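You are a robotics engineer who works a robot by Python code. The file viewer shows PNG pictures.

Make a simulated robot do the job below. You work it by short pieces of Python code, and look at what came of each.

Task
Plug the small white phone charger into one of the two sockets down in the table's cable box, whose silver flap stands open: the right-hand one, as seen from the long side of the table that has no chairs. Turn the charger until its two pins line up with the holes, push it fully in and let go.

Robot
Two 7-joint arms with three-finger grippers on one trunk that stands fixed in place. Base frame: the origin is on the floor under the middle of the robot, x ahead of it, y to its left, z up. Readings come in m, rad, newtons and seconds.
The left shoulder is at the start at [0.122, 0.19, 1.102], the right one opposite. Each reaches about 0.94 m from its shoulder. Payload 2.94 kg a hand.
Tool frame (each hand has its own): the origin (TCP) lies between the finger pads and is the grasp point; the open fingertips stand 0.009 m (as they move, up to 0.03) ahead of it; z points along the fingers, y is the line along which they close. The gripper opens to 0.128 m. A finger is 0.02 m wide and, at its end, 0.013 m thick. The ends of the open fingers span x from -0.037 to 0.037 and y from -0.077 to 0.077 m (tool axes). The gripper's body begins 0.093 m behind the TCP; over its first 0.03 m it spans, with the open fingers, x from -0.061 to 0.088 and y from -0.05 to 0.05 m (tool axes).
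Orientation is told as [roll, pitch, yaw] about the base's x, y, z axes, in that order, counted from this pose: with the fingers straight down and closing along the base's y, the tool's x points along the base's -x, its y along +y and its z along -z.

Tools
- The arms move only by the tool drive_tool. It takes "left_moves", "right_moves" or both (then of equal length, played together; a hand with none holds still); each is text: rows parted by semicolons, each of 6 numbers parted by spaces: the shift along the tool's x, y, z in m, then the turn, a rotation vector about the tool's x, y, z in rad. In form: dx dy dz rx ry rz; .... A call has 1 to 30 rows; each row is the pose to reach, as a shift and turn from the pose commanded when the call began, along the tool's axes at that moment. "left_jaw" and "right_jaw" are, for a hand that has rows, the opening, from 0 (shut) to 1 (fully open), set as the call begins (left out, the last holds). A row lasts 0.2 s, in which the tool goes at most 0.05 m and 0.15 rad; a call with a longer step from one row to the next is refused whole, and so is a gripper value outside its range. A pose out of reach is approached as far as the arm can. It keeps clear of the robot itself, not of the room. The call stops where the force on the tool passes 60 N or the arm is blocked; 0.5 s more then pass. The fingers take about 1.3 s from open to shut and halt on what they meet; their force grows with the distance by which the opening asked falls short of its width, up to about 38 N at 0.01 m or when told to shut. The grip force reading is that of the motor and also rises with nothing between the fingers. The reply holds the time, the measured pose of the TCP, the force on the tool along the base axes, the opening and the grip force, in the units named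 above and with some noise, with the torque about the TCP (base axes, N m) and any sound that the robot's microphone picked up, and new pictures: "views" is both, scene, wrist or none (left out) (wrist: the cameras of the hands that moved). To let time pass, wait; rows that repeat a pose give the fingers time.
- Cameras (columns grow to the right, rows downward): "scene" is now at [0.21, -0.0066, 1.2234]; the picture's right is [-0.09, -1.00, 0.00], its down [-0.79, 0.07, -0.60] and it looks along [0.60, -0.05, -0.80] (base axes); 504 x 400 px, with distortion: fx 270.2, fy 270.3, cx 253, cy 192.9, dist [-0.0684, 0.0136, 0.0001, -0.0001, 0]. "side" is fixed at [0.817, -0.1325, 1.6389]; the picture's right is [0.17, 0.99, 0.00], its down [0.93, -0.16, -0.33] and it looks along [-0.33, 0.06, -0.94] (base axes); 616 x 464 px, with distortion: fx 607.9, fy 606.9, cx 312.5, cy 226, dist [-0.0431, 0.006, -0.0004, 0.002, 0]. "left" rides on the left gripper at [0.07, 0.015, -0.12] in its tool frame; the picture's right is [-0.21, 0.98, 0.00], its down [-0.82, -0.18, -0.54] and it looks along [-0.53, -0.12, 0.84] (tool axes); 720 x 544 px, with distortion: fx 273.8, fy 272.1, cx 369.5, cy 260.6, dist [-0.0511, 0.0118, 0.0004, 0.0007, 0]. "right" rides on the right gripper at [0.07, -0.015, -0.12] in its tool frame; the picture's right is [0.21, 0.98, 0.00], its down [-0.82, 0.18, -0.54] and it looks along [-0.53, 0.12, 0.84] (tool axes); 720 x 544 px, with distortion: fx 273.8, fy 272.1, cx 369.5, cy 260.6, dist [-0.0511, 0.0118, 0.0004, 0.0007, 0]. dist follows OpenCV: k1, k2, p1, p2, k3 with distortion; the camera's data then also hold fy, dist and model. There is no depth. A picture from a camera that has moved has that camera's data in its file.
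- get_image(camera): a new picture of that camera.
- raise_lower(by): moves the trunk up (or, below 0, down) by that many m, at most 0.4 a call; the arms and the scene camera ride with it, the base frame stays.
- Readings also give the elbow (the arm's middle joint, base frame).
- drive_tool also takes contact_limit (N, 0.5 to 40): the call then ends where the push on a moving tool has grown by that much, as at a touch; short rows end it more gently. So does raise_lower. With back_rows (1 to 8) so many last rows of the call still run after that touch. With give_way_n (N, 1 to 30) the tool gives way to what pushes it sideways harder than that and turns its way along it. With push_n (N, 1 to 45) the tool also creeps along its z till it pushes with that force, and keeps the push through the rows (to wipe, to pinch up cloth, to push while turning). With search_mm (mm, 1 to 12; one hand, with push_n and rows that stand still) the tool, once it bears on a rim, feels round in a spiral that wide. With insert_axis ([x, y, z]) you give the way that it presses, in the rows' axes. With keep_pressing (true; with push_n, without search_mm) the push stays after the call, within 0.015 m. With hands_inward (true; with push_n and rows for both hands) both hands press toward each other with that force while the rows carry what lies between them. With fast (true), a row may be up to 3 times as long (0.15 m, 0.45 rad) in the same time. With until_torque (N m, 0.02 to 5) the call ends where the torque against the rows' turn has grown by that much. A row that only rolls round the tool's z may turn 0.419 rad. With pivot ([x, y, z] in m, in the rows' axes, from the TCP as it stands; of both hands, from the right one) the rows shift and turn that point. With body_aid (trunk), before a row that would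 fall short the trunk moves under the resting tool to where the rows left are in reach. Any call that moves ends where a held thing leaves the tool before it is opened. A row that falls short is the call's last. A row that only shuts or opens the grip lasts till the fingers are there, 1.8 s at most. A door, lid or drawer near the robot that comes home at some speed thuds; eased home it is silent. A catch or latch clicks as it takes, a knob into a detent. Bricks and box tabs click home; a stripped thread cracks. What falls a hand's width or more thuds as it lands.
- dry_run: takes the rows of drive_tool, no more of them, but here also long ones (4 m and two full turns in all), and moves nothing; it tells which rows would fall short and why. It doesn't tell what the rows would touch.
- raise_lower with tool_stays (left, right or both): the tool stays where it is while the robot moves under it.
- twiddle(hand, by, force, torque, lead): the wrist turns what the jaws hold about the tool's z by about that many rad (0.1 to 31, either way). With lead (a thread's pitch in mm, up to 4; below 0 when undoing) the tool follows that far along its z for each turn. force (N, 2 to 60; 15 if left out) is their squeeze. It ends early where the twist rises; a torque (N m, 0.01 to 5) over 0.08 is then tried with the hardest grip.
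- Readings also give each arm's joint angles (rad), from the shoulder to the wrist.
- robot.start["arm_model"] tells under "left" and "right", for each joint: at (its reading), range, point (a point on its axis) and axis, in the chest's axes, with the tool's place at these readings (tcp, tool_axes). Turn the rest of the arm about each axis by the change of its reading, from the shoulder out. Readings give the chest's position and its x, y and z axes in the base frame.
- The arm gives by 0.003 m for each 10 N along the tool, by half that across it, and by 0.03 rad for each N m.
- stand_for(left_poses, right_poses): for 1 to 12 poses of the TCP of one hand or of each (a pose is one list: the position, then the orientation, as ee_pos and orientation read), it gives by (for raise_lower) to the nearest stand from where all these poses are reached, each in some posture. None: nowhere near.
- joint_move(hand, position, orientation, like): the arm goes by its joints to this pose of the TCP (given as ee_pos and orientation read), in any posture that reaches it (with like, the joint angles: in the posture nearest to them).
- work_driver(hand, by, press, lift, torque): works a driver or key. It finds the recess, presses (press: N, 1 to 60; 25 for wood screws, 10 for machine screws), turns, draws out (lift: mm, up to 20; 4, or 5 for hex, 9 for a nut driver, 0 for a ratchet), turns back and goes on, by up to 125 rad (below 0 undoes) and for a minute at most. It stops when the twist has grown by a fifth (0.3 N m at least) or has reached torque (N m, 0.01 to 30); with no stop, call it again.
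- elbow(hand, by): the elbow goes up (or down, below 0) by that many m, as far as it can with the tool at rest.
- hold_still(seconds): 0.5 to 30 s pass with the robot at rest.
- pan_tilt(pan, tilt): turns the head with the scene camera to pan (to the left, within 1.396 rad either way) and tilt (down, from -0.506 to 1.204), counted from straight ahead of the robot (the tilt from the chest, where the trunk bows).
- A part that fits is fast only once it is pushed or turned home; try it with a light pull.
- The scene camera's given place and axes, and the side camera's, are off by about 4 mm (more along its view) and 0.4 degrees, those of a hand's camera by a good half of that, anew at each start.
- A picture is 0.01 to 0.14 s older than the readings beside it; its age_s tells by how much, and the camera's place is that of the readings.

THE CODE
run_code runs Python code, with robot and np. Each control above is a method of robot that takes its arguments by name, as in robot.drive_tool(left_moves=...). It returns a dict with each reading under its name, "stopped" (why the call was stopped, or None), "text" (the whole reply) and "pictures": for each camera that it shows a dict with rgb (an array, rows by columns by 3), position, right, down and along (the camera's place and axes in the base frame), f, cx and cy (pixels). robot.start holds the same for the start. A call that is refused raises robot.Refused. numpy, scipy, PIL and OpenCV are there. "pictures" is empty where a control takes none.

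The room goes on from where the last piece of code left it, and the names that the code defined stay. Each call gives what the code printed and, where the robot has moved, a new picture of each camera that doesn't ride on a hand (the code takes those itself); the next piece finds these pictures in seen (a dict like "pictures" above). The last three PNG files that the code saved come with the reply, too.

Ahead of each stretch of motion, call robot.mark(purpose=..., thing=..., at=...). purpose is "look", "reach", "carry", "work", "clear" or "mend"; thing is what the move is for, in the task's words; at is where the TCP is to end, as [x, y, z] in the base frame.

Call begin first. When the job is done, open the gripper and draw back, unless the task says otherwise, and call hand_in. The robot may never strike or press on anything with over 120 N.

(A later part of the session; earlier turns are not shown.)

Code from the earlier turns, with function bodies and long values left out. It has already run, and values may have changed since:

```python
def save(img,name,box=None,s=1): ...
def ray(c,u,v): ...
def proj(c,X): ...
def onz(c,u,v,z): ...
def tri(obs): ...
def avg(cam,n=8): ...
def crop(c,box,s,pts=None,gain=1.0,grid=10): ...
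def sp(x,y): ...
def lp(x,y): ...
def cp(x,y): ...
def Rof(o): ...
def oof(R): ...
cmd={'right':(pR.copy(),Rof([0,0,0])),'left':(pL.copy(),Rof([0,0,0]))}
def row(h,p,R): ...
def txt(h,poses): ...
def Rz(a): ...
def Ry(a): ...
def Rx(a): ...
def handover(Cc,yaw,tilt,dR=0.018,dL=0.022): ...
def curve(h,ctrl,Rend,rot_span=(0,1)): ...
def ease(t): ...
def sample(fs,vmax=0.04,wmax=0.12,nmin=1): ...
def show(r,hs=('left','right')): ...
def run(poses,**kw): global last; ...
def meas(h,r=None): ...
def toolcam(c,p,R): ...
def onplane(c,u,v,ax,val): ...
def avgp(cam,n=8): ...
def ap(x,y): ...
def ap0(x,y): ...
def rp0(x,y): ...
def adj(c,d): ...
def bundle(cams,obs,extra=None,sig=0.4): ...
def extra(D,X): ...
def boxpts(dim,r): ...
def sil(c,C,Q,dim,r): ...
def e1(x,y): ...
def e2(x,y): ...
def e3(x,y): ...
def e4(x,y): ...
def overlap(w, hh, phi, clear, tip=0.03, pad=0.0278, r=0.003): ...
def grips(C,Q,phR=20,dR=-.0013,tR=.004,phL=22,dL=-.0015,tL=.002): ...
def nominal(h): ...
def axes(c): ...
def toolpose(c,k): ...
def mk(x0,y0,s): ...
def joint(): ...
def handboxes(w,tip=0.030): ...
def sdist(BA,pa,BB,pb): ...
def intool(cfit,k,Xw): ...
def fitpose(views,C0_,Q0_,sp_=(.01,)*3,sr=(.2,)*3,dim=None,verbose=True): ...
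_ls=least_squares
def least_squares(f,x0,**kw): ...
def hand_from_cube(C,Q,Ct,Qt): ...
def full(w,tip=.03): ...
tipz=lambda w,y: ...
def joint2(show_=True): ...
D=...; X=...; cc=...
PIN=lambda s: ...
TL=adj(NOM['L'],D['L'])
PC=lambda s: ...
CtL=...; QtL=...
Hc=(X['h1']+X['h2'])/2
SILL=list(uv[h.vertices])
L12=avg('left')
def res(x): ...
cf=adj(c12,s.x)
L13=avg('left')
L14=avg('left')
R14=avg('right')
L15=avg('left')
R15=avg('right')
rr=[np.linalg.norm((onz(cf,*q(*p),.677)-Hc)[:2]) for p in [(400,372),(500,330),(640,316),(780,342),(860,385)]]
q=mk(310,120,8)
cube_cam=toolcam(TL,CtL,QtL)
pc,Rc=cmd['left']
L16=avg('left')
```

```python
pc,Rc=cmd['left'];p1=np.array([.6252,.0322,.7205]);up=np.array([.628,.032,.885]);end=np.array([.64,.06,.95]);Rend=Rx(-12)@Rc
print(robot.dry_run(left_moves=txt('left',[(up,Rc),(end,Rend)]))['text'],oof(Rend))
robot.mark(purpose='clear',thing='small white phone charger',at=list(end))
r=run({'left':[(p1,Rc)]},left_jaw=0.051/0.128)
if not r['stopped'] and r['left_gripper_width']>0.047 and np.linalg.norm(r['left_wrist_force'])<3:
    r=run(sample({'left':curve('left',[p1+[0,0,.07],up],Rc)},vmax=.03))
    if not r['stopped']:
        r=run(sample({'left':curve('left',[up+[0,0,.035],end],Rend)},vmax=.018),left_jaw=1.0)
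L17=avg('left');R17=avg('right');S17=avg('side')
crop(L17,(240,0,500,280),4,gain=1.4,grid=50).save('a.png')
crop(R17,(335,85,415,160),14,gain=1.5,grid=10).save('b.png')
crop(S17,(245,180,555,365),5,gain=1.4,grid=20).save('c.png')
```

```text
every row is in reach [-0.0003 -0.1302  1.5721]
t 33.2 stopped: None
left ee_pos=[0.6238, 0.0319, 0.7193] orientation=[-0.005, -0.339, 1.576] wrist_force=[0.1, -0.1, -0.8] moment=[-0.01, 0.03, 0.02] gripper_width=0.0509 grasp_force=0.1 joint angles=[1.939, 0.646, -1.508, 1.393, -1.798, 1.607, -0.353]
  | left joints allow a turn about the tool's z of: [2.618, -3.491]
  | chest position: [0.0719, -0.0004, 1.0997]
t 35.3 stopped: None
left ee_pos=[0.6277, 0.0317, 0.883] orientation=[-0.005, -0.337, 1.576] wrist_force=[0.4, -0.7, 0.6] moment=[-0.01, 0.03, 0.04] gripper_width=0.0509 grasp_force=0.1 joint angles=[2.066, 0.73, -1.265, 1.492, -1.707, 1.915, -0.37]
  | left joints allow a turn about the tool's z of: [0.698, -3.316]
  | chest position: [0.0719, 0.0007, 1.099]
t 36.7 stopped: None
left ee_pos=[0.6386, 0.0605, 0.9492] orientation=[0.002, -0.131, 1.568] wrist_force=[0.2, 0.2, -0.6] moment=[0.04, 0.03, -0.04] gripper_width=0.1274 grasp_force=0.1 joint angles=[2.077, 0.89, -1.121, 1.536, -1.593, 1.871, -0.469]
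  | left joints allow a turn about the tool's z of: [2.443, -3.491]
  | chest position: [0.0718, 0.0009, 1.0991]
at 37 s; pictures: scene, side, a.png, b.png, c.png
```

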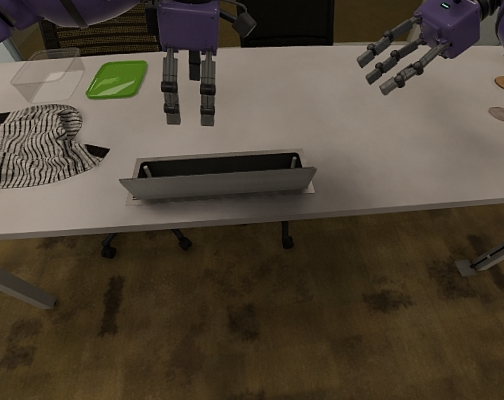

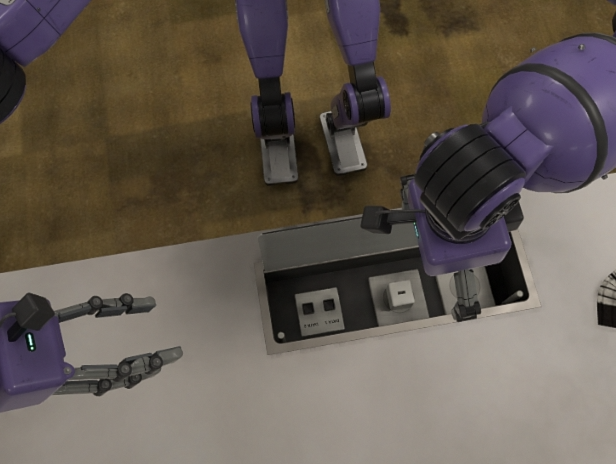

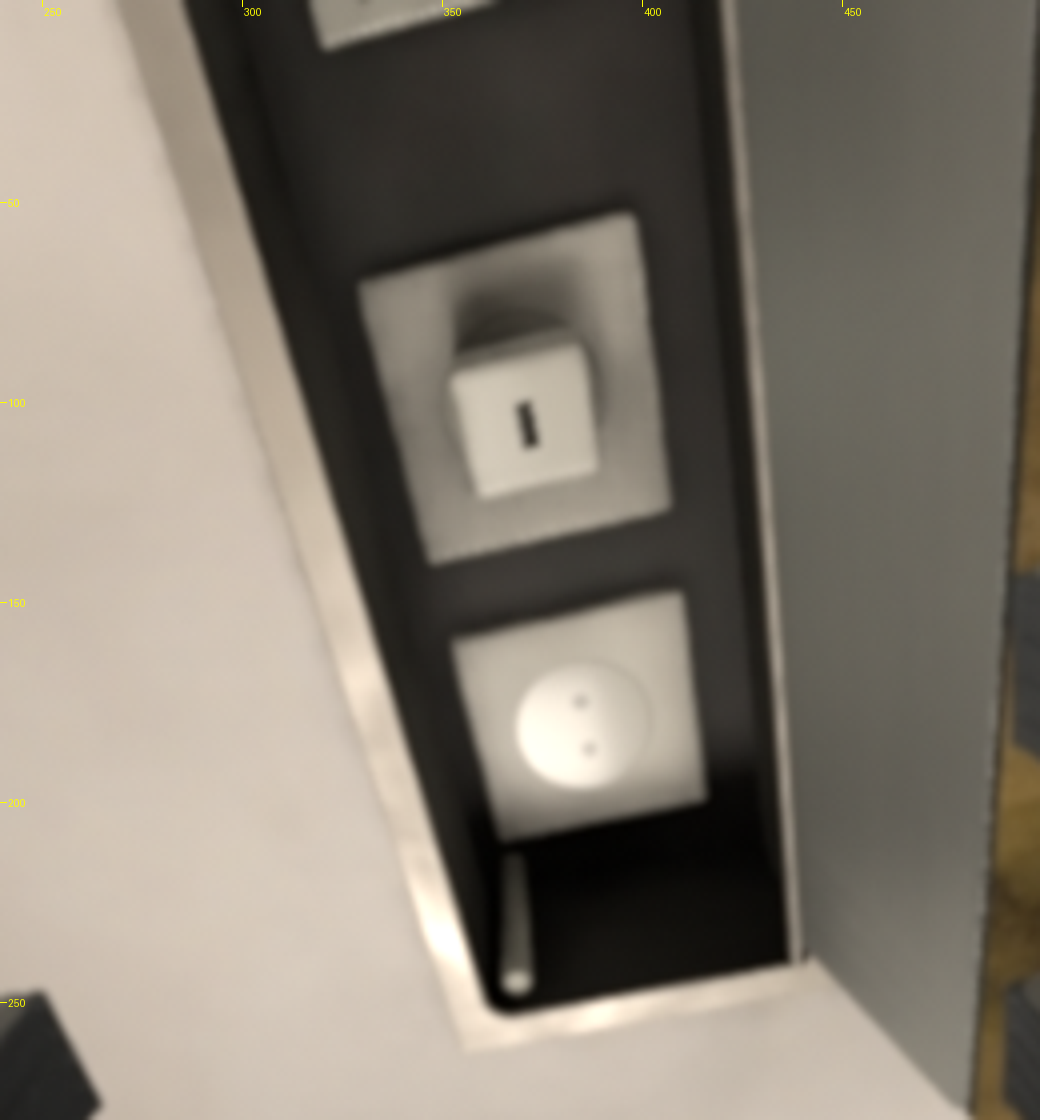

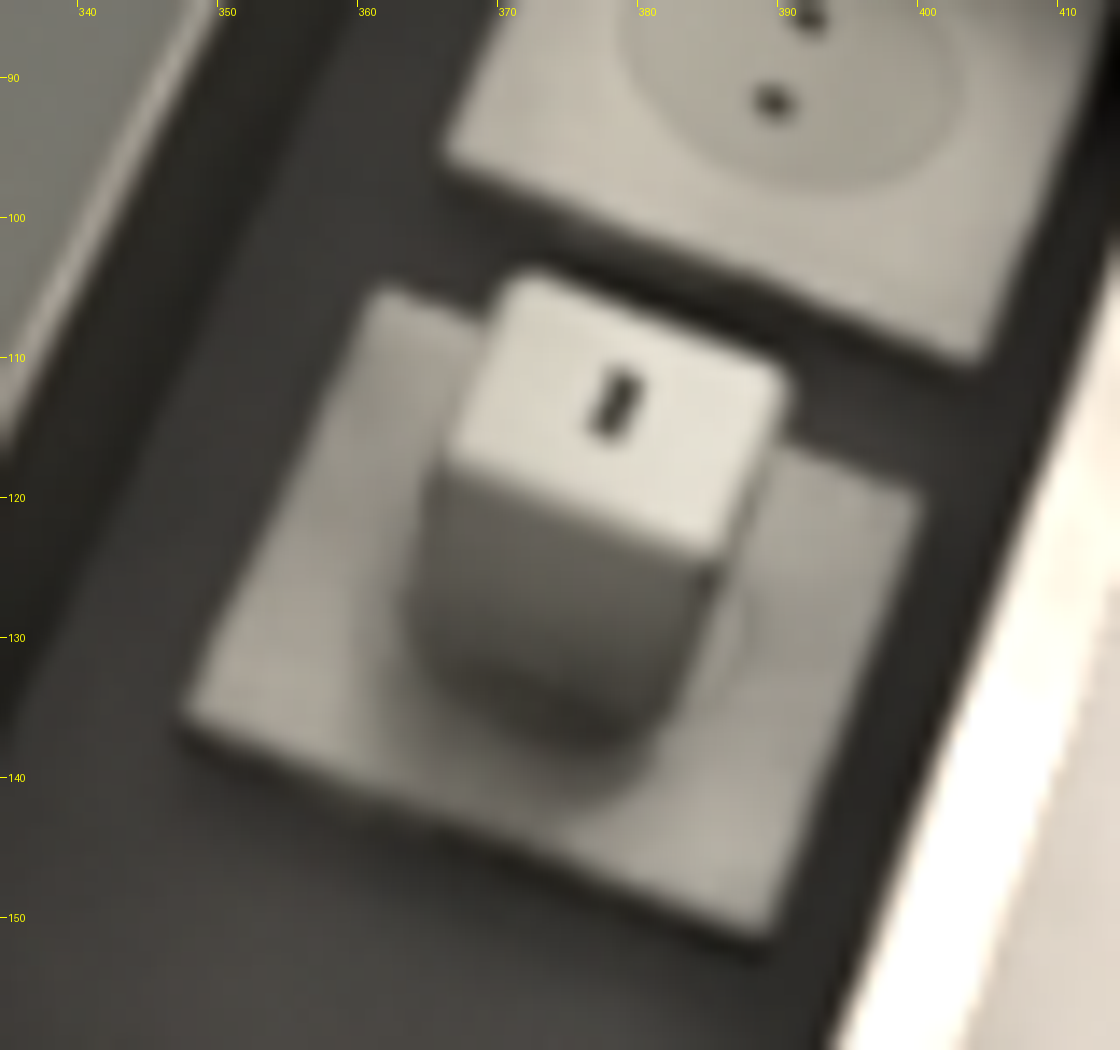

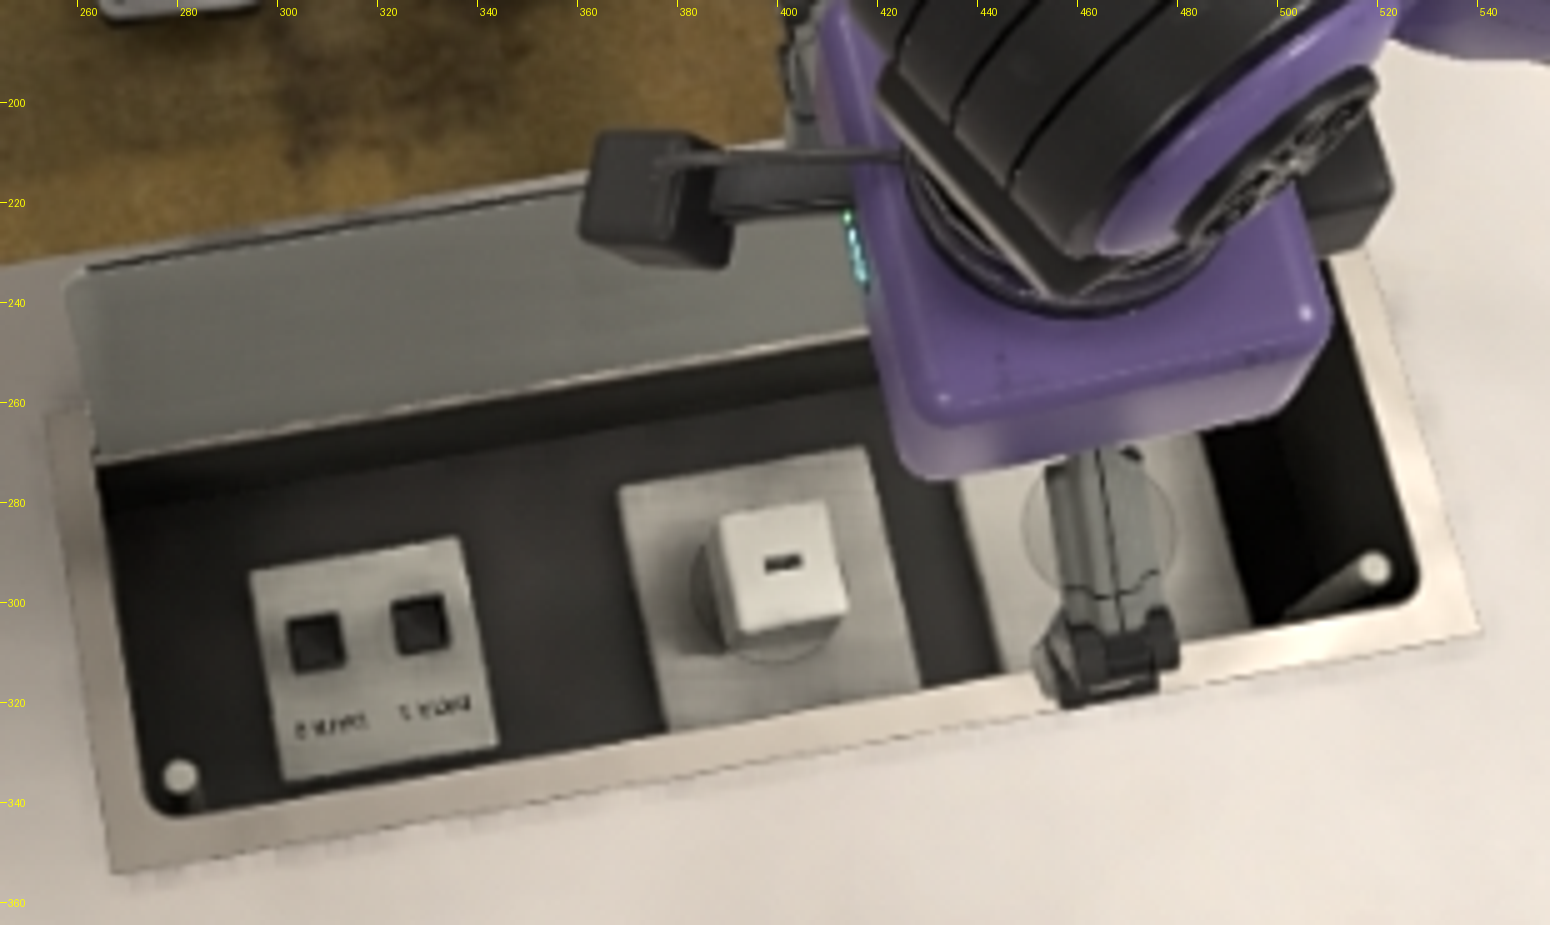

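```python
q=mk(335,85,14);c=adj(R17,D['R'])
o={'h3':q(773,103),'h4':q(810,19)}
s=_ls(lambda x:np.r_[np.concatenate([(proj(adj(c,x),X[k])[0]-v)/.2 for k,v in o.items()]),x[:3]/.001,x[3:]/.003],np.zeros(6),x_scale=.001)
U=tri([(adj(c,s.x),*q(616,404)),(cc['S0'],*sp(783,563))]);print(U,U[0]-Hc)
```

```text
(array([0.6238, 0.0391, 0.7106]), [0.0003, 0.0003]) [-0.0001 -0.0005  0.0336]
at 37 s; pictures: none, as the robot has not moved
```

Request:
hand_in()

```text
Handed in.
```

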